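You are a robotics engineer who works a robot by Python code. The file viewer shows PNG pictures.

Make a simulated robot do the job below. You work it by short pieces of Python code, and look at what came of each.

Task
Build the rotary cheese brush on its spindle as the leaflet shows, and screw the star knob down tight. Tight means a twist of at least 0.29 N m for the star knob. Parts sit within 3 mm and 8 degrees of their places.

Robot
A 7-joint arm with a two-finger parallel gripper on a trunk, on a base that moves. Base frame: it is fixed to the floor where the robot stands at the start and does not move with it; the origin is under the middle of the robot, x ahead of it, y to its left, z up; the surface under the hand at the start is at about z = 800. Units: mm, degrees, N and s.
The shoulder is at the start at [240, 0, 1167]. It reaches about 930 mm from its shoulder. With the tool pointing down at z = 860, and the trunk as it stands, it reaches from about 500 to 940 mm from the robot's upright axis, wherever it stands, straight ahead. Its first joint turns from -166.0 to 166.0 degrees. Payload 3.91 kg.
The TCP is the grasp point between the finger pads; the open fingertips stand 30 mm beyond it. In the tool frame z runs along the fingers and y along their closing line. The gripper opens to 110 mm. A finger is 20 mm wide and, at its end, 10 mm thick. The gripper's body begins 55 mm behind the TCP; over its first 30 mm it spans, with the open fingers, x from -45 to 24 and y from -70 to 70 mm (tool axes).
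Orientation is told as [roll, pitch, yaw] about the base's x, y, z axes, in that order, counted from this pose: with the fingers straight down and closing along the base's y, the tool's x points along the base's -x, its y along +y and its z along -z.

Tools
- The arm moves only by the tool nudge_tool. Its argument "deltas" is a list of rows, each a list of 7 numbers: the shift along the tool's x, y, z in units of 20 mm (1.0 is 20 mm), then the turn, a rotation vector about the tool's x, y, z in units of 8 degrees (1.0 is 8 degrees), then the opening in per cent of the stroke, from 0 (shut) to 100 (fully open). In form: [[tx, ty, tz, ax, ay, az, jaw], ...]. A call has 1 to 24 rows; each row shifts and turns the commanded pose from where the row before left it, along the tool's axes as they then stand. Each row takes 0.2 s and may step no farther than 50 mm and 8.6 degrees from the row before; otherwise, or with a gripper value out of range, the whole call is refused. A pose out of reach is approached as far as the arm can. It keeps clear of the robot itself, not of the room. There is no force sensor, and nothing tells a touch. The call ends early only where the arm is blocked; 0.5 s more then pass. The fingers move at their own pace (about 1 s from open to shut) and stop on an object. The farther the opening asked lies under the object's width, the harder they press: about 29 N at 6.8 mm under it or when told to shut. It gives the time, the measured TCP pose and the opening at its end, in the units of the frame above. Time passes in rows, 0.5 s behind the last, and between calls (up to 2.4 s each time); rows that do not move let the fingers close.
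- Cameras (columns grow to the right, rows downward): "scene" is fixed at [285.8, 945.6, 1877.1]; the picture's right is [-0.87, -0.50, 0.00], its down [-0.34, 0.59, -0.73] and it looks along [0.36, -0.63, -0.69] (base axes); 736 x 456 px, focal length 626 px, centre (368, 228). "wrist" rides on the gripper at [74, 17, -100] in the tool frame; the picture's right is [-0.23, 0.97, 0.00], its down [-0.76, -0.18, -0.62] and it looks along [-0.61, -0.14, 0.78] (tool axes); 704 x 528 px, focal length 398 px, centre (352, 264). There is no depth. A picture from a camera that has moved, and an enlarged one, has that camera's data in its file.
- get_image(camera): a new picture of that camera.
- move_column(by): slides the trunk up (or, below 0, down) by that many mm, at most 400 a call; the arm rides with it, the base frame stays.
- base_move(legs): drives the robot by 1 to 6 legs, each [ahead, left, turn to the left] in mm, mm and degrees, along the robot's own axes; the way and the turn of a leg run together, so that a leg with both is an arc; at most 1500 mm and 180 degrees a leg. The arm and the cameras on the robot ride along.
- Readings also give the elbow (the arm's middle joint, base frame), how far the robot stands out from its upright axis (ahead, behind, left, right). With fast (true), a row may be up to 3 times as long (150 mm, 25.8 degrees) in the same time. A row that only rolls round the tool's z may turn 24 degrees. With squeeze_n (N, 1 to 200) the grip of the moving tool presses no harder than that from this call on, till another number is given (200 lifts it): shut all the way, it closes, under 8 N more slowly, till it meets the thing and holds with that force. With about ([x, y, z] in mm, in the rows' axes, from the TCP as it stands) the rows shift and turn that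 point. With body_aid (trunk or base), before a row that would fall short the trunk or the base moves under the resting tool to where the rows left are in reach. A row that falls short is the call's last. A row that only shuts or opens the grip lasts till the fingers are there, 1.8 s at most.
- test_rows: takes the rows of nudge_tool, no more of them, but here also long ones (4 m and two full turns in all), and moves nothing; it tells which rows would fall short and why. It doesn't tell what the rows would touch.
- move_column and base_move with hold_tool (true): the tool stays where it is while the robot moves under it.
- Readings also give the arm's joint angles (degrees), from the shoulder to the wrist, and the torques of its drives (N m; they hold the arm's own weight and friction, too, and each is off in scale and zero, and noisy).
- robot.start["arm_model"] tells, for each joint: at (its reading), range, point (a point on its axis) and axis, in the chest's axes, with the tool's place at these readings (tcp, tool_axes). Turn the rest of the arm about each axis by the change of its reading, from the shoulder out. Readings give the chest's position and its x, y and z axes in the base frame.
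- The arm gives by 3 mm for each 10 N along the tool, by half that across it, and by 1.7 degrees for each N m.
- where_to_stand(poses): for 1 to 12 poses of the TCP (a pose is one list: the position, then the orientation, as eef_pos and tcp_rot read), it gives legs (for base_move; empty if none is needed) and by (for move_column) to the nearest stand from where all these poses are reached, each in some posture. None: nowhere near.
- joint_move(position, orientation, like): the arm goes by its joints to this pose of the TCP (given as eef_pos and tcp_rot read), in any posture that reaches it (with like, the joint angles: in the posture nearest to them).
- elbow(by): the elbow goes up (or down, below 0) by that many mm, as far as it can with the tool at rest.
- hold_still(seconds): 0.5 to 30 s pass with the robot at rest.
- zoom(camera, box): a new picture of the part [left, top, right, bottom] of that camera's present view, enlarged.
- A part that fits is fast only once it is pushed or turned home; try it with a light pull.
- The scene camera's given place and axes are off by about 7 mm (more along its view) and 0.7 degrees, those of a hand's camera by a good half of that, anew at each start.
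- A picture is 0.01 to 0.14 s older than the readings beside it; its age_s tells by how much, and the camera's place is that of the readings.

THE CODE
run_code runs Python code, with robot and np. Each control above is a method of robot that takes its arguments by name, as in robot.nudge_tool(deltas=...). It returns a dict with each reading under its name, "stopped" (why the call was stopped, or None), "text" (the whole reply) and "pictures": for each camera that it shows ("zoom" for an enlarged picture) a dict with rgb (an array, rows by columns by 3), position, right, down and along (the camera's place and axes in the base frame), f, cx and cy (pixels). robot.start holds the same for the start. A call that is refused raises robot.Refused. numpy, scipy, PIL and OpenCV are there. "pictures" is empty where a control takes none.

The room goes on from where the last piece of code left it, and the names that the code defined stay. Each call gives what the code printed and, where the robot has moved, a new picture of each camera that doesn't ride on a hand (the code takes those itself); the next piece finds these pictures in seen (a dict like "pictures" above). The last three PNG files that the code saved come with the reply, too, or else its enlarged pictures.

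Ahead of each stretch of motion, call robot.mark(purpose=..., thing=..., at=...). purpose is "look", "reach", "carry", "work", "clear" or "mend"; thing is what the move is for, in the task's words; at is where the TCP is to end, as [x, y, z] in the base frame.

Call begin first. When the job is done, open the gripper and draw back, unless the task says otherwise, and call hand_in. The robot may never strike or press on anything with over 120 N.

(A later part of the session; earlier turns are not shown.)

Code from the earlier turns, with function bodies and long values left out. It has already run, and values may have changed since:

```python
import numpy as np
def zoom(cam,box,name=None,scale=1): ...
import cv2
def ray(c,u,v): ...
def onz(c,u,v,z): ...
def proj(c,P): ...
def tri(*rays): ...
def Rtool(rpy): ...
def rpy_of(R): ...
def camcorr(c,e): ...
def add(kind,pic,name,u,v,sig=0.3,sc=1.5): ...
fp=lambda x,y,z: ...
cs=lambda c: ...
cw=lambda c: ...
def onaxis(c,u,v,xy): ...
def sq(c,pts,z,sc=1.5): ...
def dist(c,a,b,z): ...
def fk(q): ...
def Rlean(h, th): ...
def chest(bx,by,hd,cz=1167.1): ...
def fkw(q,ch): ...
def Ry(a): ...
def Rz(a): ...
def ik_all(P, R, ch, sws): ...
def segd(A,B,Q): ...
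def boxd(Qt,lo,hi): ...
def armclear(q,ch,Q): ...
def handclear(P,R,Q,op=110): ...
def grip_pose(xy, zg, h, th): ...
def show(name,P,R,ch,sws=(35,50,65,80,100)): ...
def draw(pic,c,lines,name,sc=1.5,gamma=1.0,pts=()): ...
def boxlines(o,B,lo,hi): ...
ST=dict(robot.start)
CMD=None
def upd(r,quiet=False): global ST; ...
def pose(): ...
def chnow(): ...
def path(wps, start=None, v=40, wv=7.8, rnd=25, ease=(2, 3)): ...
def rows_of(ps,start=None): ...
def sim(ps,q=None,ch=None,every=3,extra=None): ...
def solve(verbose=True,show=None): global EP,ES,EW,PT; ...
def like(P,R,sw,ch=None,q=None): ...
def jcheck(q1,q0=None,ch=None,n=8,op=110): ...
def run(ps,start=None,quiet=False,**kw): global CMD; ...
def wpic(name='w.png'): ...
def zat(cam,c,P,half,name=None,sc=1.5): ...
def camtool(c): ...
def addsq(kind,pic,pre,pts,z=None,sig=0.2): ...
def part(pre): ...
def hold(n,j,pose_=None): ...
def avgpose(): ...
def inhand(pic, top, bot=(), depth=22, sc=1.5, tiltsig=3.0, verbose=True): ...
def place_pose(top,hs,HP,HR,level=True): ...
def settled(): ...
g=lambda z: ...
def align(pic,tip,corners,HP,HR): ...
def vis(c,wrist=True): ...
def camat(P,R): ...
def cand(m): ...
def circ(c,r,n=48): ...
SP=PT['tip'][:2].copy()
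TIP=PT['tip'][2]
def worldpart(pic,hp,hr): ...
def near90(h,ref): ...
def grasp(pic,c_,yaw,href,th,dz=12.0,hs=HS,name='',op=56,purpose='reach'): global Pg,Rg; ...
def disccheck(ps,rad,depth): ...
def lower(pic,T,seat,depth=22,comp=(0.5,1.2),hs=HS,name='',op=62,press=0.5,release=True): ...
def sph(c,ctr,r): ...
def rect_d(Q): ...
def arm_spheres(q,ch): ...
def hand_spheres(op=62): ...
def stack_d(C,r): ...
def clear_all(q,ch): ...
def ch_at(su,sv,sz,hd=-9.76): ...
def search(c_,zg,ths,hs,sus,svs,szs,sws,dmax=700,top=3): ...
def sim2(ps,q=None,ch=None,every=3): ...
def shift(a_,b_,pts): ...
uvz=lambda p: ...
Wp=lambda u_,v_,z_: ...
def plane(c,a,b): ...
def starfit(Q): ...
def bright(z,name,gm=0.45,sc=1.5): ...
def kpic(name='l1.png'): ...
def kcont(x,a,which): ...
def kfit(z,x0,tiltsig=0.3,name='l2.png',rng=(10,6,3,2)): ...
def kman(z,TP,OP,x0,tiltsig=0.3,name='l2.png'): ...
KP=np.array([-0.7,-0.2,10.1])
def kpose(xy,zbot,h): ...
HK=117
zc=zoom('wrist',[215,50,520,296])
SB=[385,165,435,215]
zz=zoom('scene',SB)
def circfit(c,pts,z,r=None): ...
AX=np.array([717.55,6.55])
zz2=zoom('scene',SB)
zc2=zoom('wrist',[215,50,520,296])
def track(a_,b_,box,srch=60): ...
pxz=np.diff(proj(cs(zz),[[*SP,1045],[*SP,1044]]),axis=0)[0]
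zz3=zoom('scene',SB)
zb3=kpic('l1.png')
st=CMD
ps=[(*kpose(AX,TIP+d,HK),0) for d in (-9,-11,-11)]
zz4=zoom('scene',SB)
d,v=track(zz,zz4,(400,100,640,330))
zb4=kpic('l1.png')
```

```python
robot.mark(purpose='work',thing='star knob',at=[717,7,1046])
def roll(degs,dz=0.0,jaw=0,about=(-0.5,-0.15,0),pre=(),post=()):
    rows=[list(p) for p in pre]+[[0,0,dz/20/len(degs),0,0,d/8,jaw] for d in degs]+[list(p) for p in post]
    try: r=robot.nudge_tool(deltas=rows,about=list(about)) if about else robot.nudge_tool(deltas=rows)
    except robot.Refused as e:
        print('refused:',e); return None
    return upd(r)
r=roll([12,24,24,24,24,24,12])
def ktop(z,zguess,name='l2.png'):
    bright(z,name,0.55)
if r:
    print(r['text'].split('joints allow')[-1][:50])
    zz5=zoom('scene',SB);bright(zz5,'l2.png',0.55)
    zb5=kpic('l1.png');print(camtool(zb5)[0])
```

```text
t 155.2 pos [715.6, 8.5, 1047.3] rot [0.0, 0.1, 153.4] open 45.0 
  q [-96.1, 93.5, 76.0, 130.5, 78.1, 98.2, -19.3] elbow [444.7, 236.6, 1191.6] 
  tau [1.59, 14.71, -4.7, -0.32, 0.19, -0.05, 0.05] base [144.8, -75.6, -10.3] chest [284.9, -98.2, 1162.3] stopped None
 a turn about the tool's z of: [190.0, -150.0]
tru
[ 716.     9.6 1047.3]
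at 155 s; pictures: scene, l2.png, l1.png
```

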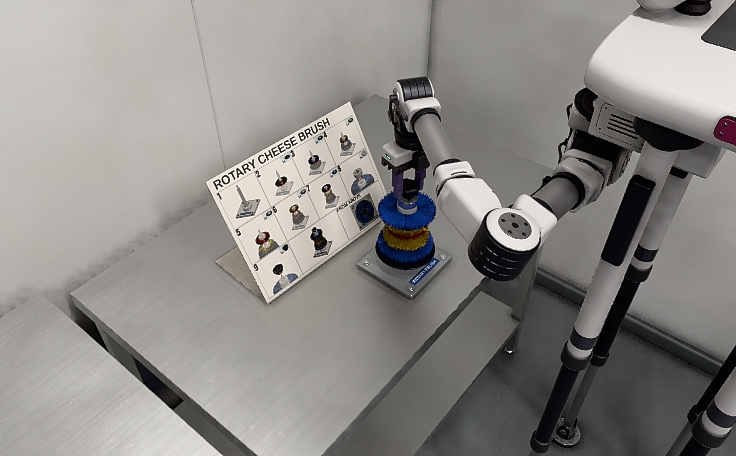

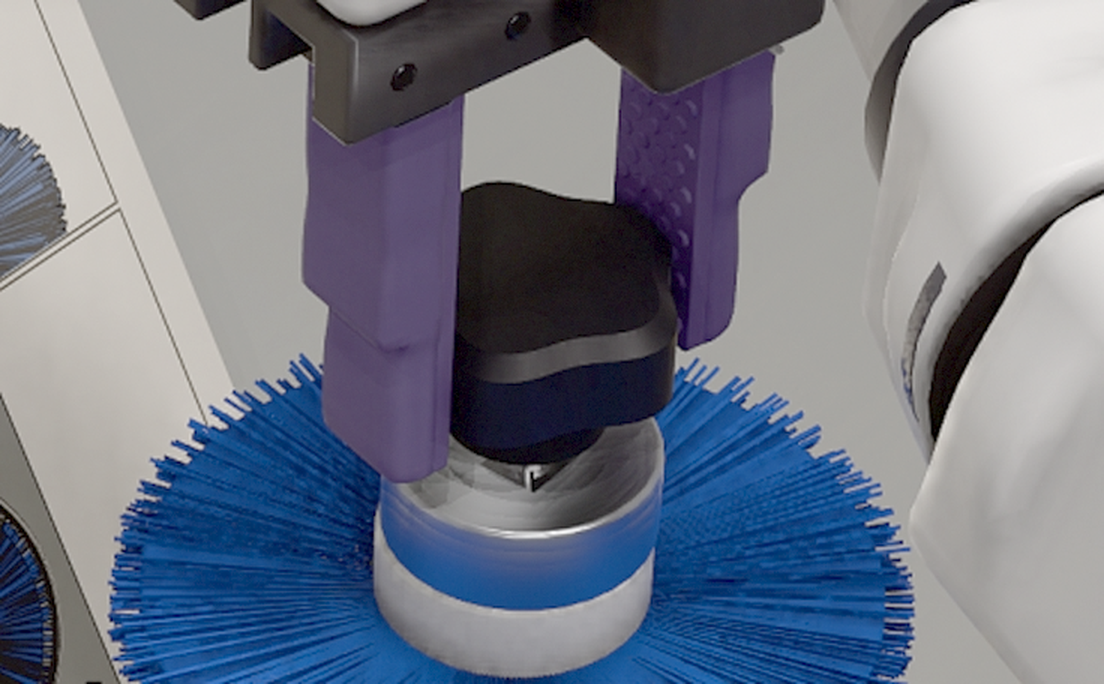

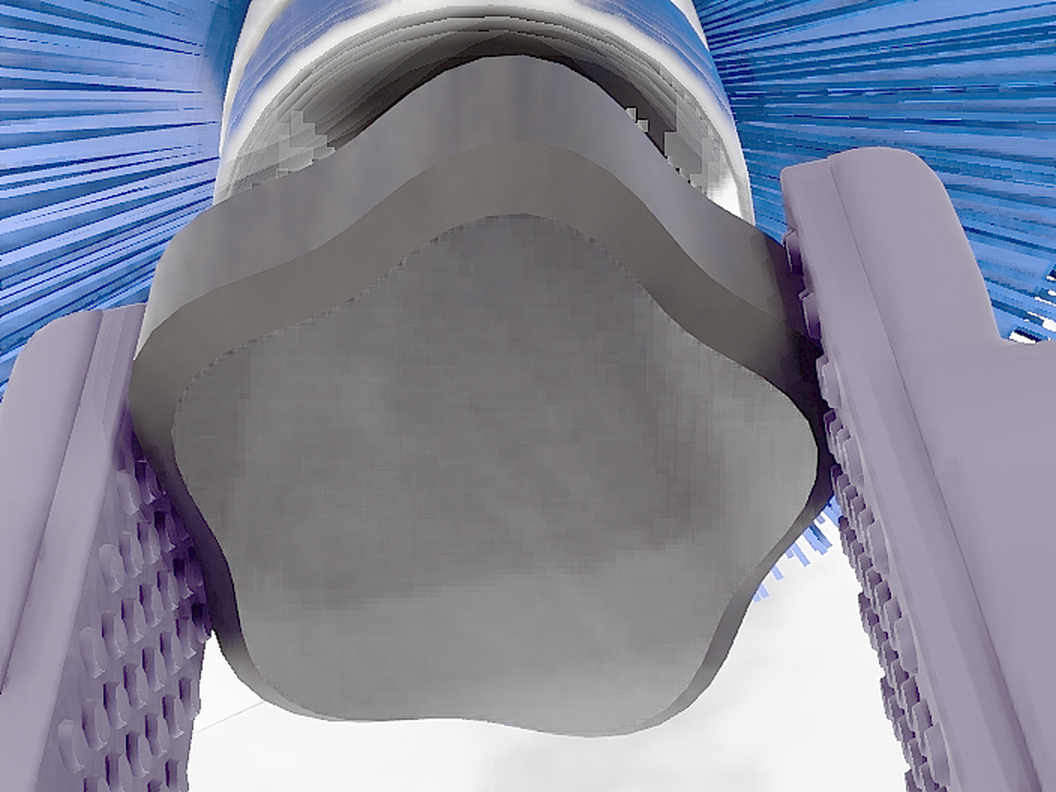

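```python
d,v=track(zz4,zz5,(470,170,670,400),srch=20);print(d,v,'down mm',d[1]/pxz[1])
r=roll([18,24,24,24,24,24,24,18],dz=0.5)
if r is None: r=roll([18,24,24,24,24,24,24,18])
print(r['text'].split('joints allow')[-1][:50])
zz6=zoom('scene',SB);bright(zz6,'l2.png',0.55)
zb6=kpic('l1.png');print(camtool(zb6)[0])
```

```text
[-0.7  2. ] 0.814 down mm 0.5862847641237687
t 157.2 pos [716.0, 6.8, 1045.2] rot [0.0, -0.2, -26.9] open 45.0 
  q [-95.8, 91.7, 76.3, 130.8, 79.8, 99.0, 160.6] elbow [447.1, 238.6, 1189.3] 
  tau [0.63, 14.97, -4.54, 0.08, -0.26, 0.74, 0.07] base [144.8, -75.6, -10.3] chest [283.1, -98.0, 1168.6] stopped None
 a turn about the tool's z of: [10.0, -190.0]
trun
[ 717.9    5.6 1046.9]
at 157 s; pictures: scene, l2.png, l1.png
```

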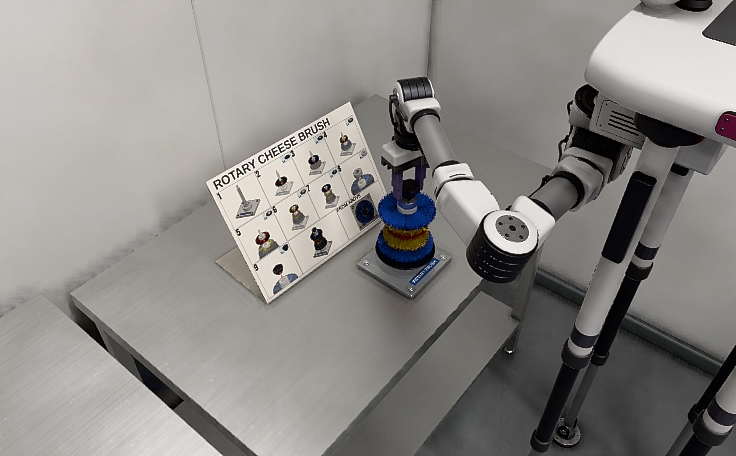

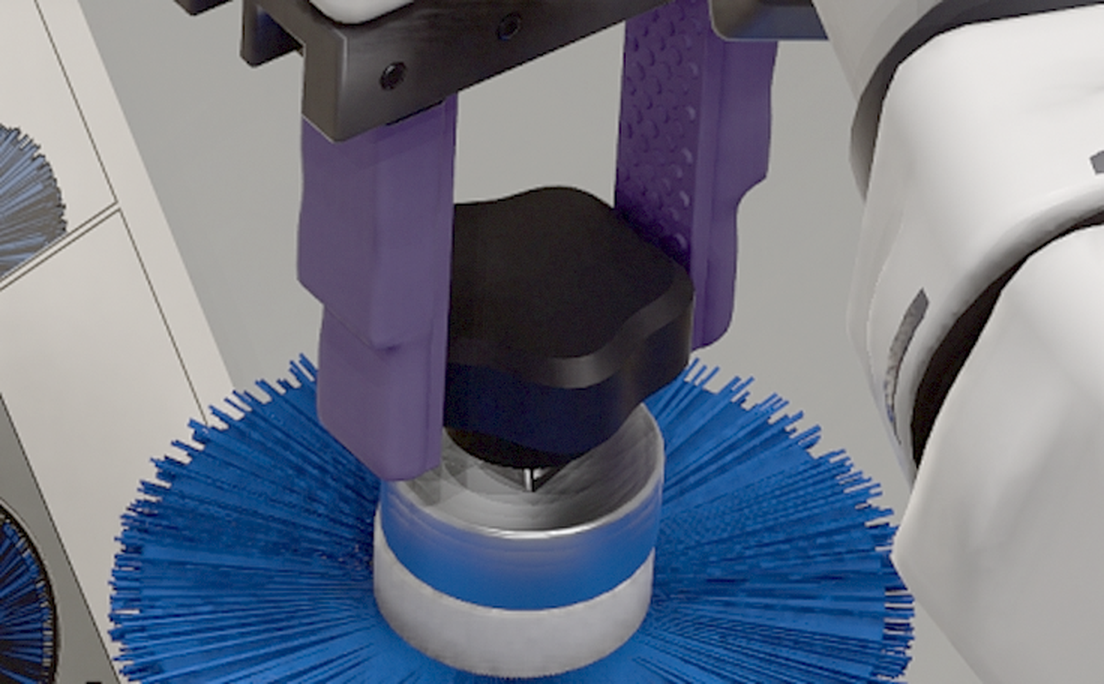

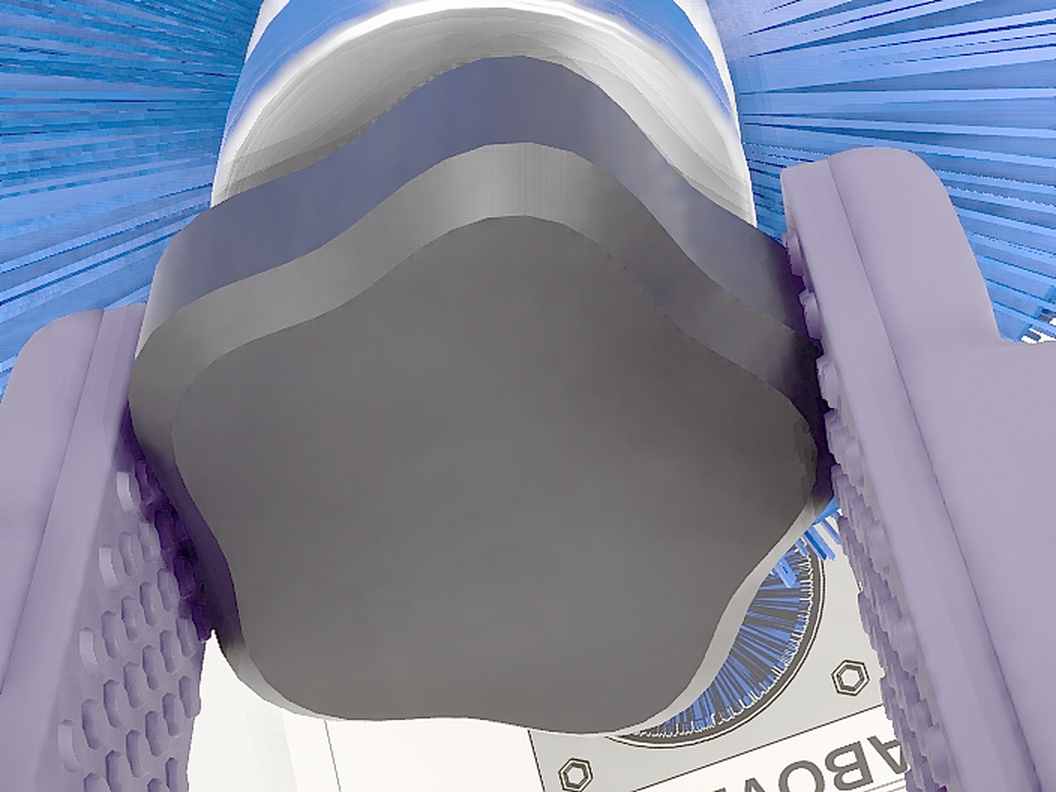

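```python
BACK=[-18]+[-24]*12+[-18]
print(robot.test_rows(deltas=[[0,0,0,0,0,d/8,56] for d in BACK])['text'])
print(robot.test_rows(deltas=[[0,0,0,0,0,-1,56]]*24)['text'])
print(ST['text'])
```

```text
every row is in reach
every row is in reach
time_s: 157.2
eef_pos: [716.0, 6.8, 1045.2]
tcp_rot: [0.0, -0.2, -26.9]
opening: 45.0
joint angles: [-95.8, 91.7, 76.3, 130.8, 79.8, 99.0, 160.6]
joint torques: [0.63, 14.97, -4.54, 0.08, -0.26, 0.74, 0.07]
elbow: [447.1, 238.6, 1189.3]
joints allow a turn about the tool's z of: [10.0, -190.0]
trunk travel left (down, up): [-680.0, 2.0]
robot x, y, heading: [144.8, -75.6, -10.3]
stands out: [596.0, 340.0, 429.0, 340.0]
chest position: [283.1, -98.0, 1168.6]
chest axes: [[0.9839, -0.1785, -0.0001], [0.1785, 0.9839, 0.0], [0.0001, 0.0, 1.0]]
at 157 s; pictures: scene
```

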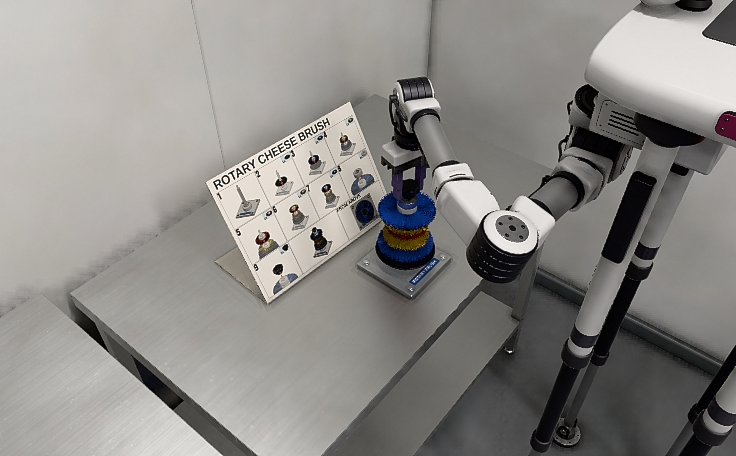

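```python
OPEN=62/1.1
r=roll(BACK,jaw=OPEN,pre=[[0,0,0,0,0,0,OPEN]])
zz7=zoom('scene',SB);bright(zz7,'l2.png',0.55)
zb7=kpic('l1.png');print(camtool(zb7)[0])
```

```text
t 161.2 pos [715.4, 6.6, 1045.6] rot [0.3, 0.2, -63.0] open 62.0 
  q [-99.1, 111.1, 84.0, 130.7, 70.5, 80.7, -158.5] elbow [423.9, 217.4, 1297.6] 
  tau [1.39, 14.13, -5.41, -2.37, 0.18, 0.24, 0.08] base [144.8, -75.6, -10.3] chest [284.9, -99.1, 1163.7] stopped None
[ 717.7    5.1 1045.1]
at 161 s; pictures: scene, l2.png, l1.png
```

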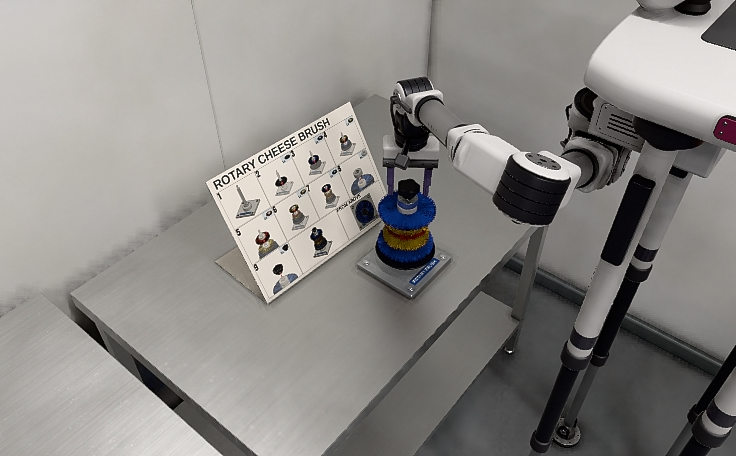

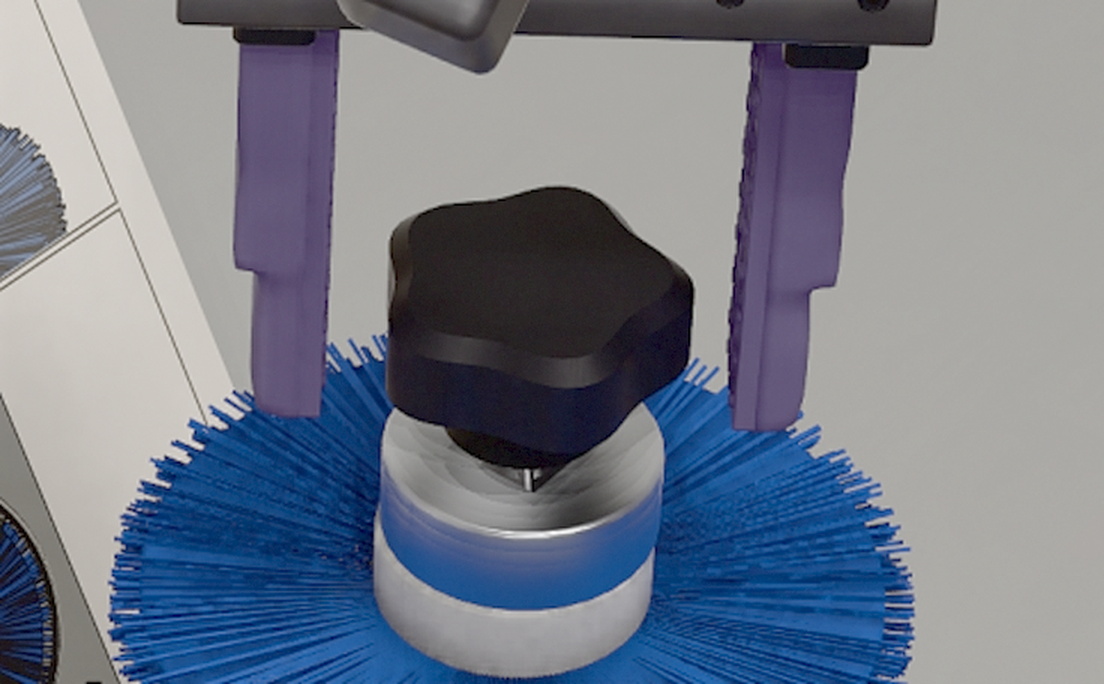

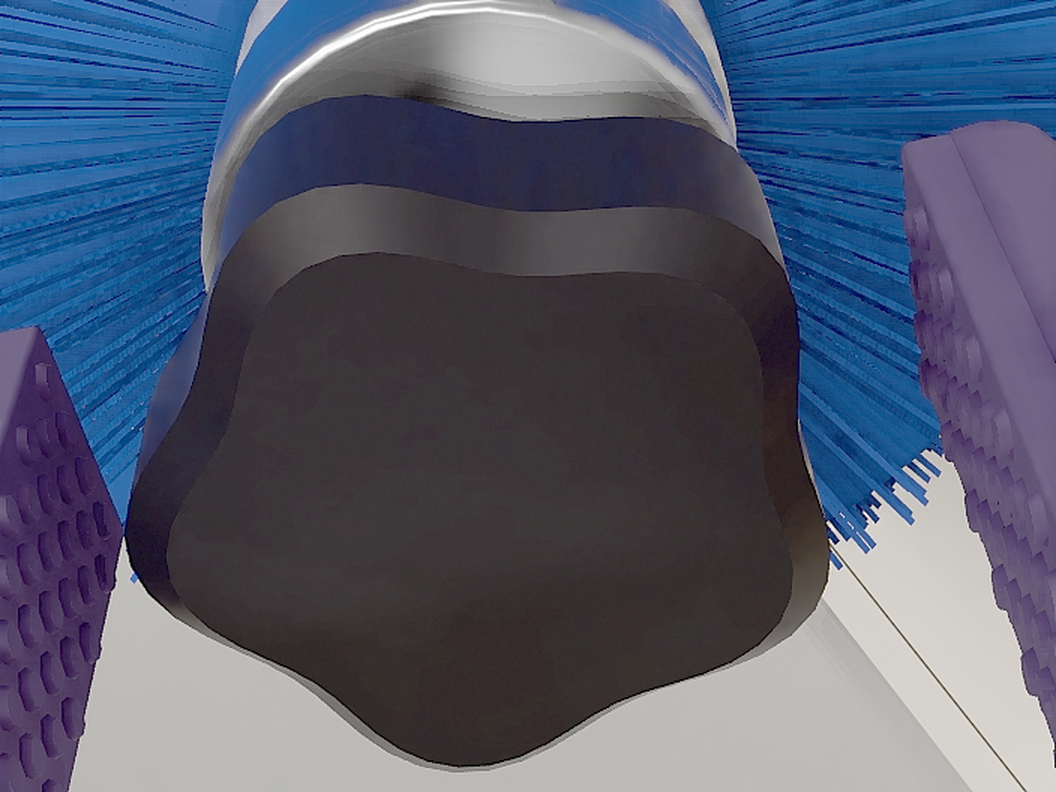

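```python
TP=[(380,253),(310,267),(265,305),(240,365),(225,435),(170,530),(180,597),(250,650),(330,690),(400,748),(470,766),(550,740),(620,700),(740,658),(790,590),(775,510),(763,430),(755,345),(720,293),(650,273),(540,277),(460,266)]
OP=[(360,184),(280,203),(225,260),(200,345),(180,410),(127,525),(150,595),(470,772),(790,635),(829,560),(810,480),(798,400),(792,290),(750,230),(660,207),(540,211),(450,199)]
Pt,Rt=camtool(zb7)
xk=kman(zb7,TP,OP,[*(Pt+Rt@KP),0,0,np.radians(HK-18+36)],tiltsig=0.2,name=None)
kp=Rt.T@(xk[:3]-Pt)
assert np.abs(kp[:2]-KP[:2]).max()<2.5
FWD=[18]+[24]*12+[18]
sx,sy=(kp[:2]-[-0.5,-0.15])*0.7
r=roll(FWD,dz=1.35,jaw=0,pre=[[sx/20,sy/20,0,0,0,0,OPEN],[0,0,0,0,0,0,0]])
zz8=zoom('scene',SB);bright(zz8,'l2.png',0.55)
zb8=kpic('l1.png');print(camtool(zb8)[0])
```

```text
knob top [ 717.67    4.52 1036.1 ] tilt [ 0.18 -0.01] lobe 135.1 in tool [-0.53 -0.31  8.96] rms mm 0.12
t 165.3 pos [716.3, 7.6, 1042.7] rot [0.2, 0.0, -27.3] open 45.1 
  q [-95.4, 91.0, 75.5, 130.7, 79.9, 100.3, 160.7] elbow [446.2, 241.4, 1179.4] 
  tau [1.87, 15.33, -5.42, -0.53, 0.16, -0.82, 0.06] base [144.8, -75.6, -10.3] chest [284.6, -98.8, 1163.8] stopped None
[ 716.6    6.  1044.2]
at 165 s; pictures: scene, l2.png, l1.png
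```

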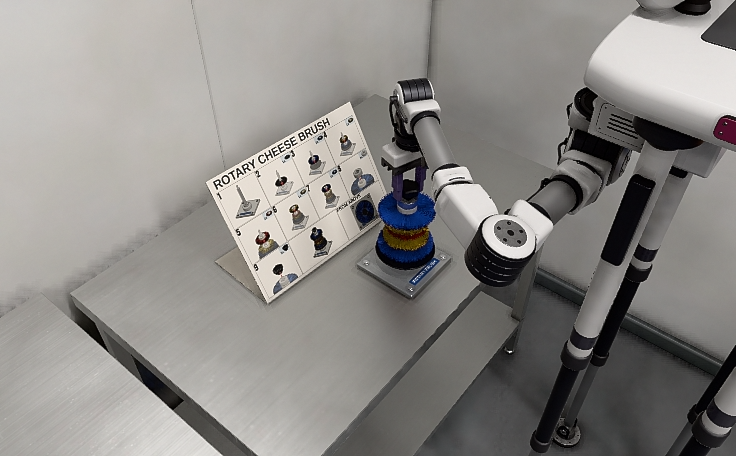

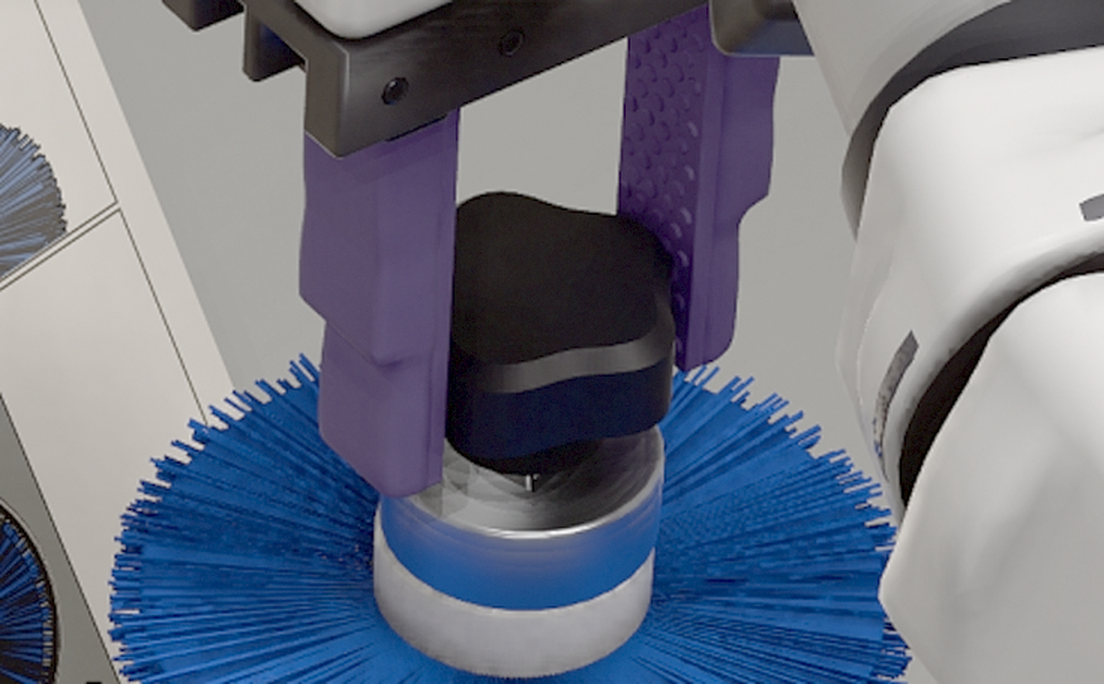

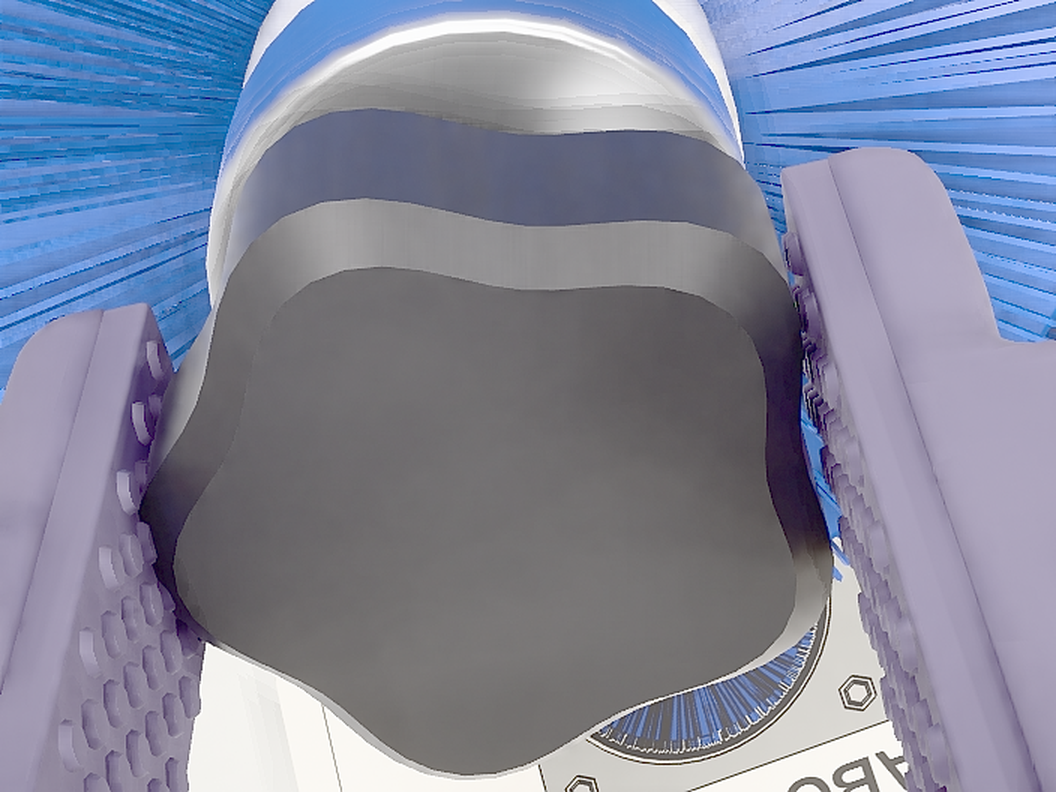

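```python
def roll(degs,dz=0.0,jaw=0,about=(-0.5,-0.15,0),pre=(),post=(),**kw):
    rows=[list(p) for p in pre]+[[0,0,dz/20/len(degs),0,0,d/8,jaw] for d in degs]+[list(p) for p in post]
    return upd(robot.nudge_tool(deltas=rows,about=list(about),**kw))
r=roll(BACK,jaw=OPEN,pre=[[0,0,0,0,0,0,OPEN]])
r=roll(FWD,dz=1.35,jaw=0,pre=[[0,0,0,0,0,0,0]],squeeze_n=13)
zz9=zoom('scene',SB);bright(zz9,'l2.png',0.55)
zb9=kpic('l1.png');print(camtool(zb9)[0])
```

```text
t 169.2 pos [716.2, 7.1, 1045.1] rot [0.3, 0.0, -63.3] open 62.0 
  q [-99.3, 112.5, 85.0, 130.8, 69.9, 79.0, -157.7] elbow [424.6, 214.6, 1306.3] 
  tau [0.74, 15.12, -5.38, -2.2, 0.1, 0.09, -0.05] base [144.8, -75.6, -10.3] chest [285.1, -98.2, 1164.5] stopped None
t 173.9 pos [716.2, 6.0, 1043.7] rot [-0.1, -0.2, -27.2] open 45.4 
  q [-96.0, 91.7, 76.5, 130.8, 79.8, 98.8, 161.1] elbow [443.8, 240.3, 1187.7] 
  tau [1.07, 17.04, -5.16, -0.03, -0.22, 0.49, 0.07] base [144.8, -75.6, -10.3] chest [284.1, -98.5, 1166.8] stopped None
[ 718.6    6.2 1043.1]
at 174 s; pictures: scene, l2.png, l1.png
```

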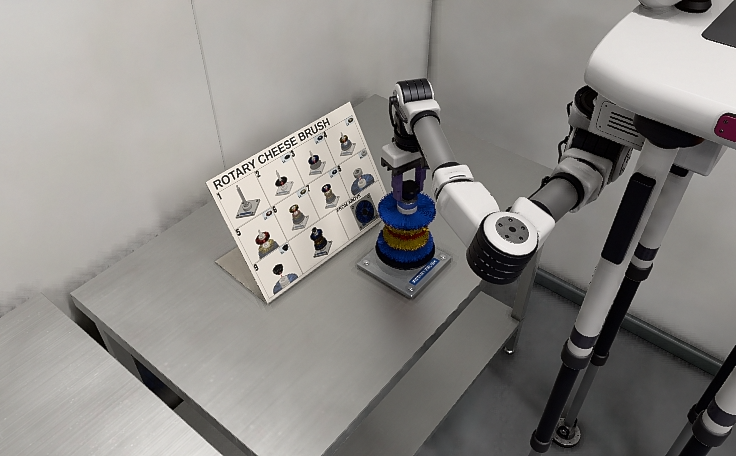

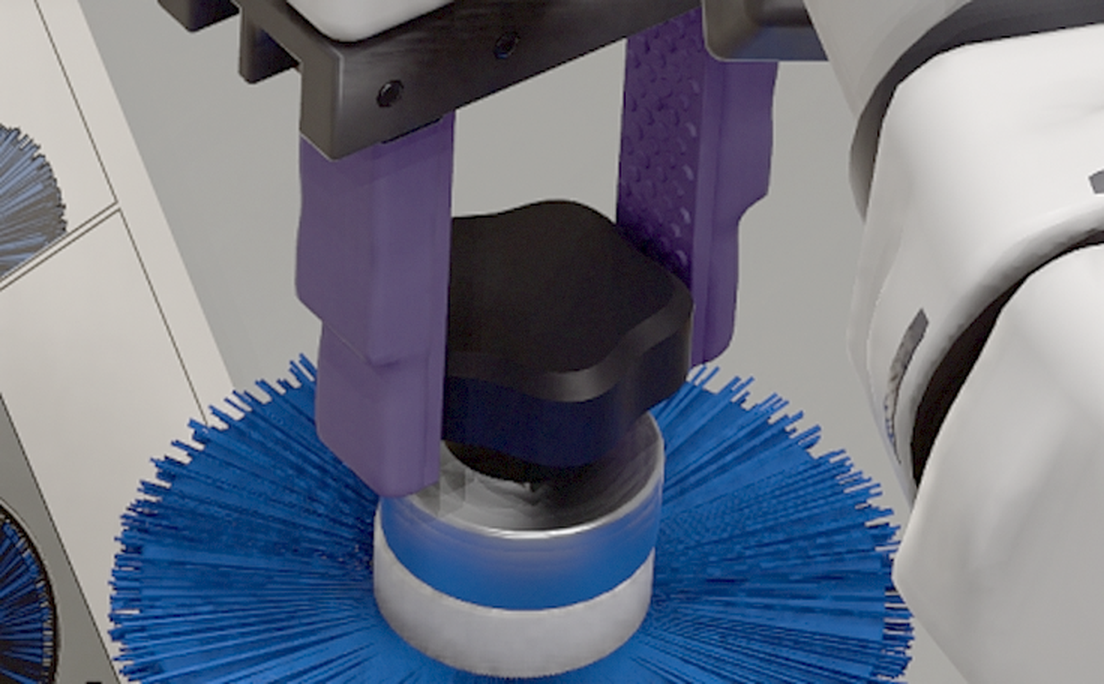

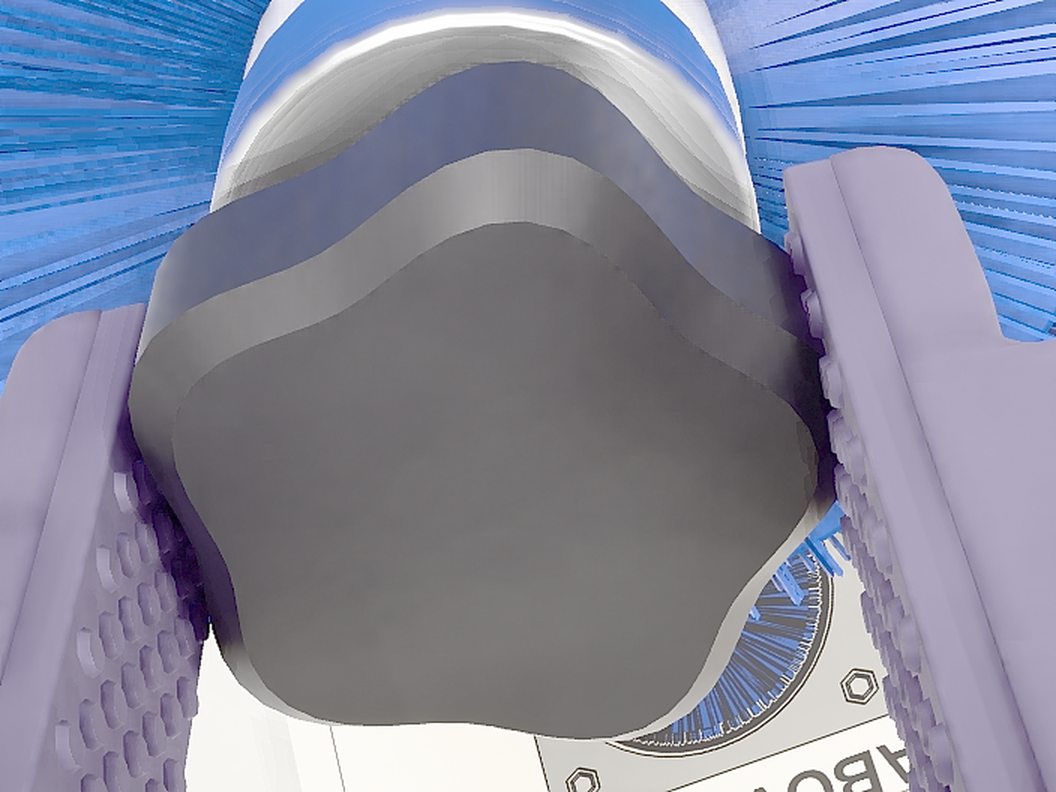

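```python
d,v=track(zz6,zz9,(470,170,700,420),srch=25);print(d,v,'down mm',d[1]/pxz[1])
r=roll(BACK,jaw=OPEN,pre=[[0,0,0,0,0,0,OPEN]])
r=roll(FWD,dz=1.35,jaw=0,pre=[[0,0,0,0,0,0,0]],squeeze_n=13)
zz10=zoom('scene',SB);bright(zz10,'l2.png',0.55)
zb10=kpic('l1.png');print(camtool(zb10)[0])
d,v=track(zz8,zz10,(470,180,680,420),srch=25);print(d,v,'down mm',d[1]/pxz[1])
```

```text
[0.3 9. ] 0.98 down mm 2.6382814385569593
t 177.8 pos [715.5, 5.9, 1041.6] rot [0.4, -0.2, -62.9] open 62.6 
  q [-99.1, 109.5, 83.9, 131.1, 71.6, 81.4, -159.2] elbow [424.4, 220.2, 1288.8] 
  tau [1.0, 14.99, -5.36, -1.88, 0.08, -0.05, 0.08] base [144.8, -75.6, -10.3] chest [285.0, -97.8, 1165.0] stopped None
t 182.5 pos [716.1, 7.4, 1041.5] rot [0.0, -0.2, -27.3] open 45.6 
  q [-95.7, 90.8, 76.0, 130.8, 80.3, 99.6, 160.9] elbow [445.2, 239.0, 1177.9] 
  tau [0.99, 16.77, -5.29, 0.18, -0.23, 0.55, 0.1] base [144.8, -75.6, -10.3] chest [285.1, -97.8, 1165.0] stopped None
[ 719.3    6.4 1041.3]
[-1.3  9. ] 0.986 down mm 2.6382814385569593
at 182 s; pictures: scene, l2.png, l1.png
```

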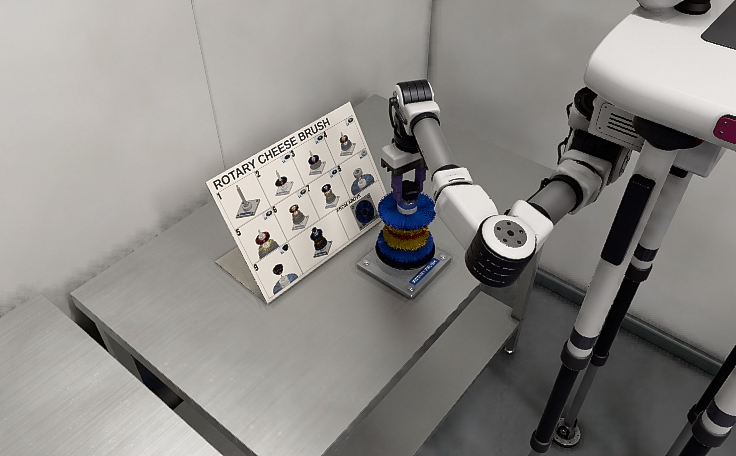

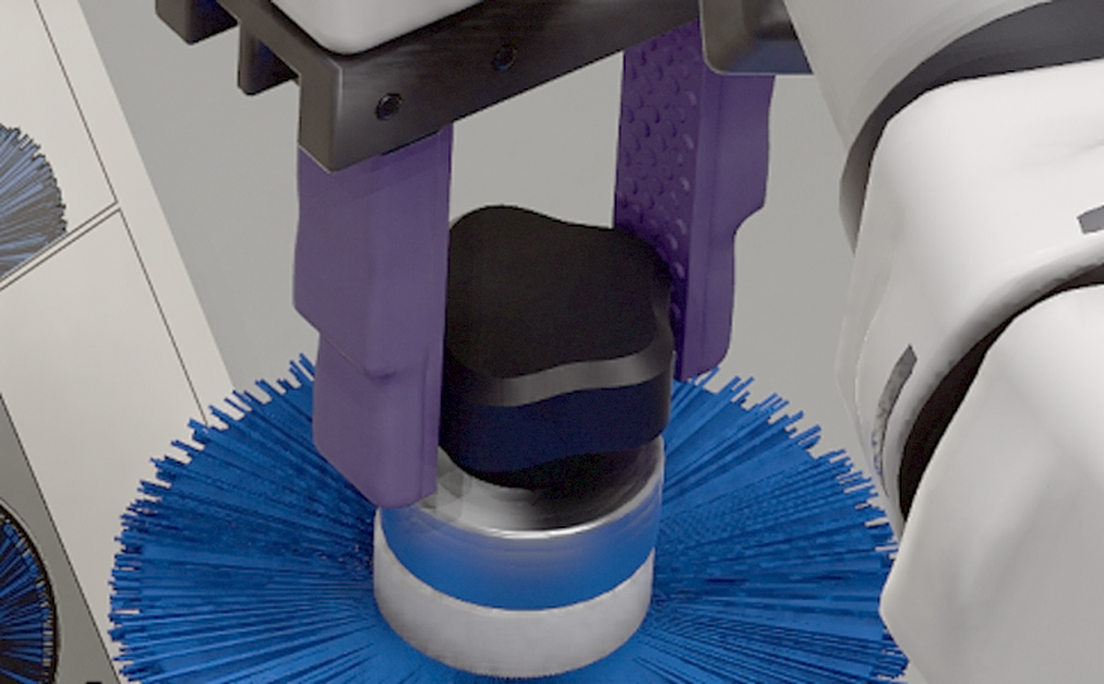

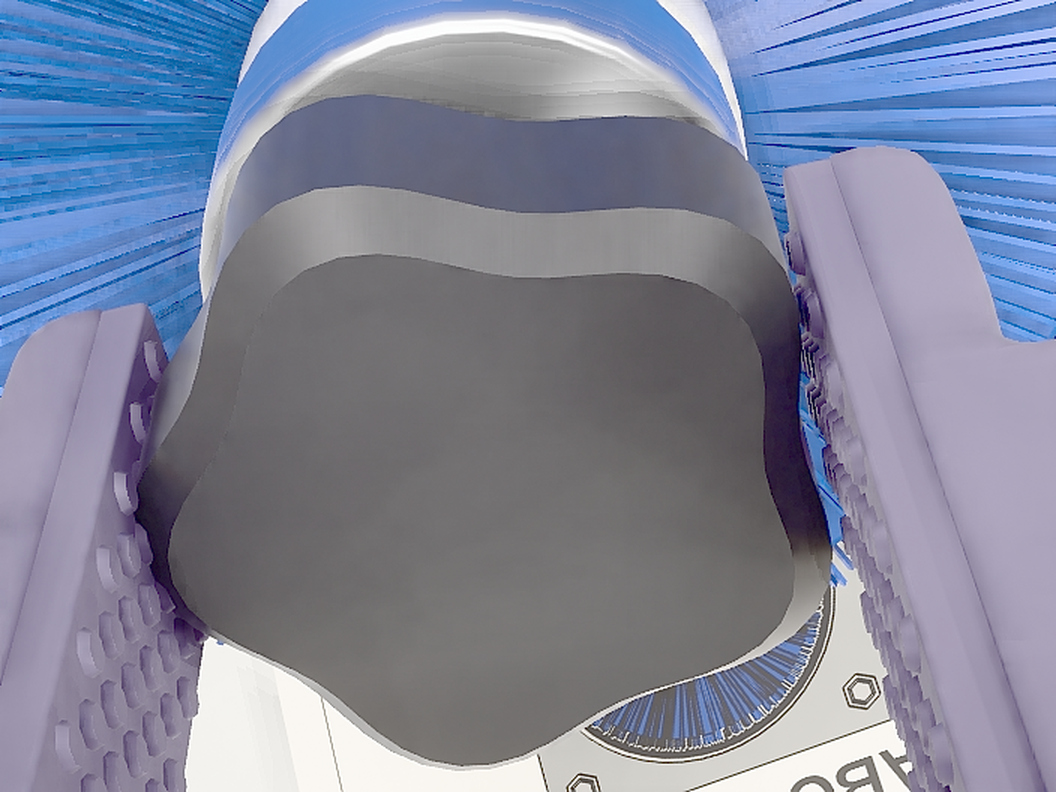

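```python
r=roll(BACK,jaw=OPEN,pre=[[0,0,0,0,0,0,OPEN]])
turned=0
for k in range(3):
    r=roll([18,24,24,24,18],dz=0.45,jaw=0,pre=[[0,0,0,0,0,0,0]] if k==0 else (),squeeze_n=13); turned+=108
    if abs(r['joint torques'][6])>0.22 or r['stopped']: break
print('turned',turned)
zz11=zoom('scene',SB);bright(zz11,'l2.png',0.55)
zb11=kpic('l1.png');print(camtool(zb11)[0])
```

```text
t 186.8 pos [715.1, 8.4, 1041.8] rot [0.2, -0.3, -62.9] open 62.4 
  q [-99.5, 111.8, 85.4, 131.2, 70.6, 78.7, -157.9] elbow [423.2, 216.1, 1301.2] 
  tau [1.32, 15.93, -5.63, -1.87, 0.12, 0.16, -0.04] base [144.8, -75.6, -10.3] chest [285.5, -99.3, 1166.5] stopped None
t 189.7 pos [716.5, 6.5, 1041.0] rot [0.1, 0.3, -170.5] open 45.3 
  q [-97.6, 99.1, 80.1, 130.9, 76.8, 91.0, -53.9] elbow [436.7, 235.4, 1229.2] 
  tau [0.93, 15.27, -5.04, -0.16, -0.36, 0.53, 0.07] base [144.8, -75.6, -10.3] chest [285.8, -99.4, 1166.1] stopped None
t 191.2 pos [714.6, 7.2, 1039.3] rot [-0.2, 0.0, 80.8] open 45.3 
  q [-96.3, 93.8, 77.4, 130.9, 79.0, 96.8, 53.2] elbow [443.1, 238.6, 1195.2] 
  tau [0.96, 15.09, -5.29, -0.83, -0.05, 0.03, 0.1] base [144.8, -75.6, -10.3] chest [284.8, -97.1, 1162.5] stopped None
t 192.7 pos [716.1, 8.2, 1039.1] rot [0.0, -0.3, -27.3] open 45.5 
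  q [-96.4, 92.6, 77.2, 131.0, 79.7, 97.6, 161.3] elbow [442.5, 239.3, 1189.7] 
  tau [0.84, 15.22, -4.82, -0.25, 0.15, 0.08, 0.11] base [144.8, -75.6, -10.3] chest [284.8, -98.4, 1165.1] stopped None
turned 324
[ 717.     7.  1039.2]
at 193 s; pictures: scene, l2.png, l1.png
```

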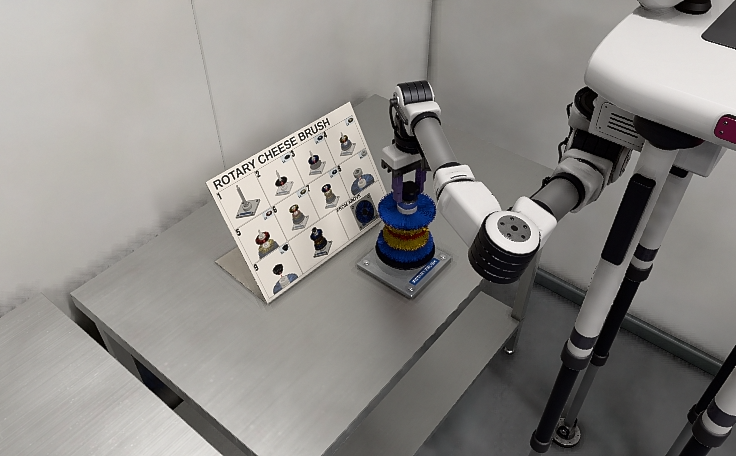

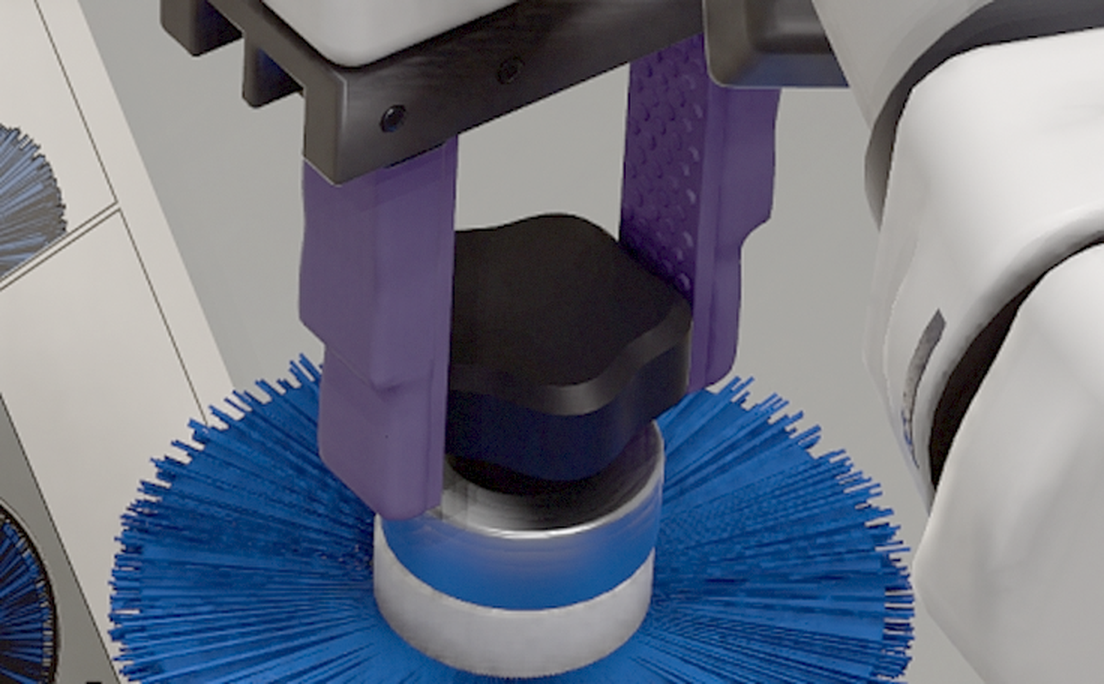

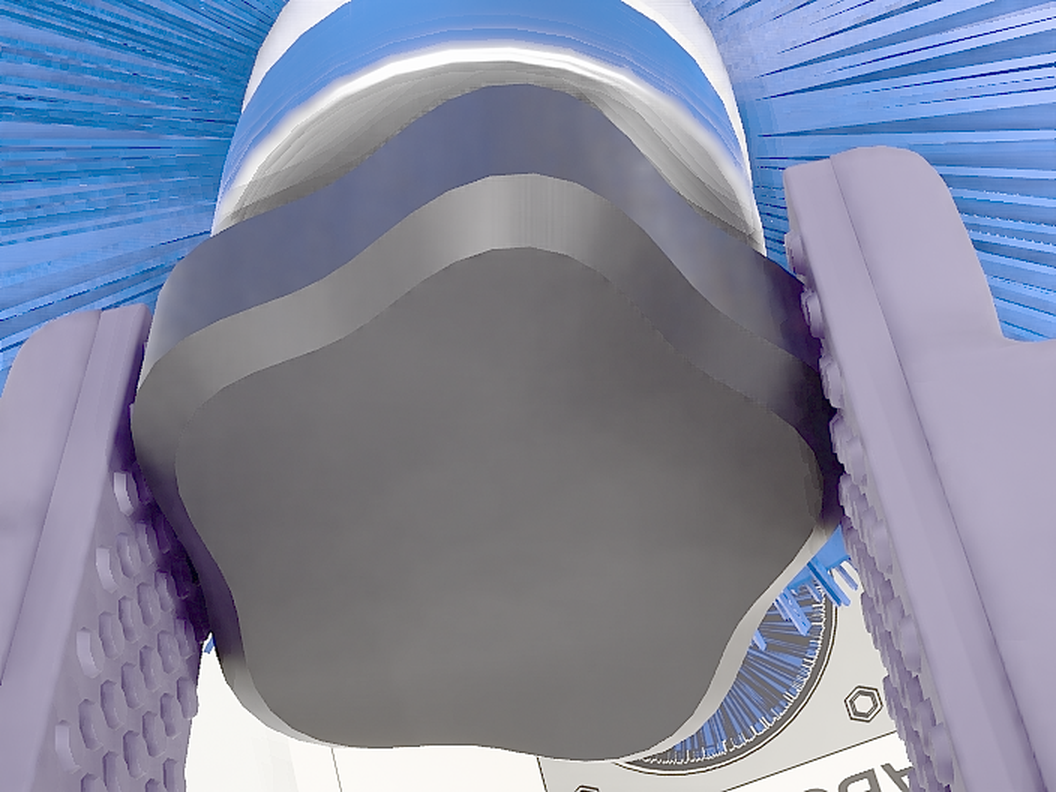

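```python
r=roll(BACK,jaw=OPEN,pre=[[0,0,0,0,0,0,OPEN]])
turned=0
for k in range(6):
    r=roll([15,24,15],dz=0.1,jaw=0,pre=[[0,0,0,0,0,0,0]] if k==0 else (),squeeze_n=13); turned+=54
    if abs(r['joint torques'][6])>0.2 or r['stopped']: break
print('turned',turned)
zz12=zoom('scene',SB);bright(zz12,'l2.png',0.55)
zb12=kpic('l1.png');print(camtool(zb12)[0])
```

```text
t 197.0 pos [716.3, 8.0, 1040.6] rot [0.3, 0.1, -63.1] open 62.3 
  q [-98.8, 110.2, 85.0, 130.9, 71.8, 80.5, -158.7] elbow [423.8, 222.1, 1291.7] 
  tau [1.55, 14.47, -5.29, -2.25, 0.15, 0.17, 0.05] base [144.8, -75.6, -10.3] chest [285.1, -97.8, 1165.3] stopped None
t 199.5 pos [715.5, 7.7, 1038.9] rot [0.1, 0.1, -116.8] open 45.4 
  q [-98.2, 103.6, 82.1, 131.0, 74.8, 86.7, -106.8] elbow [430.5, 230.3, 1252.1] 
  tau [1.24, 16.54, -5.55, -2.87, 0.9, 0.29, 0.09] base [144.8, -75.6, -10.3] chest [284.9, -98.0, 1164.8] stopped None
t 200.4 pos [715.5, 7.9, 1038.7] rot [0.3, -0.1, -170.6] open 45.4 
  q [-97.4, 98.6, 80.1, 130.8, 76.9, 91.6, -54.1] elbow [436.2, 238.0, 1226.6] 
  tau [2.22, 15.15, -5.73, -2.43, 0.77, -0.9, 0.19] base [144.8, -75.6, -10.3] chest [284.7, -98.5, 1164.3] stopped None
t 201.9 pos [715.6, 8.0, 1038.5] rot [0.0, 0.2, 135.0] open 45.4 
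  q [-96.6, 93.7, 78.1, 131.1, 79.4, 96.3, -0.7] elbow [440.8, 238.7, 1196.2] 
  tau [0.63, 17.77, -6.88, -0.44, -0.4, 0.28, 0.02] base [144.8, -75.6, -10.3] chest [285.2, -98.5, 1166.3] stopped None
t 202.9 pos [715.6, 7.9, 1038.5] rot [-0.3, 0.1, 81.3] open 45.4 
  q [-96.4, 92.6, 77.7, 131.1, 79.9, 97.2, 52.8] elbow [440.0, 239.4, 1191.5] 
  tau [1.27, 16.81, -6.57, -1.23, 0.28, -0.28, 0.29] base [144.8, -75.6, -10.3] chest [285.1, -98.5, 1166.8] stopped None
turned 216
[ 716.1    8.2 1039.4]
at 203 s; pictures: scene, l2.png, l1.png
```

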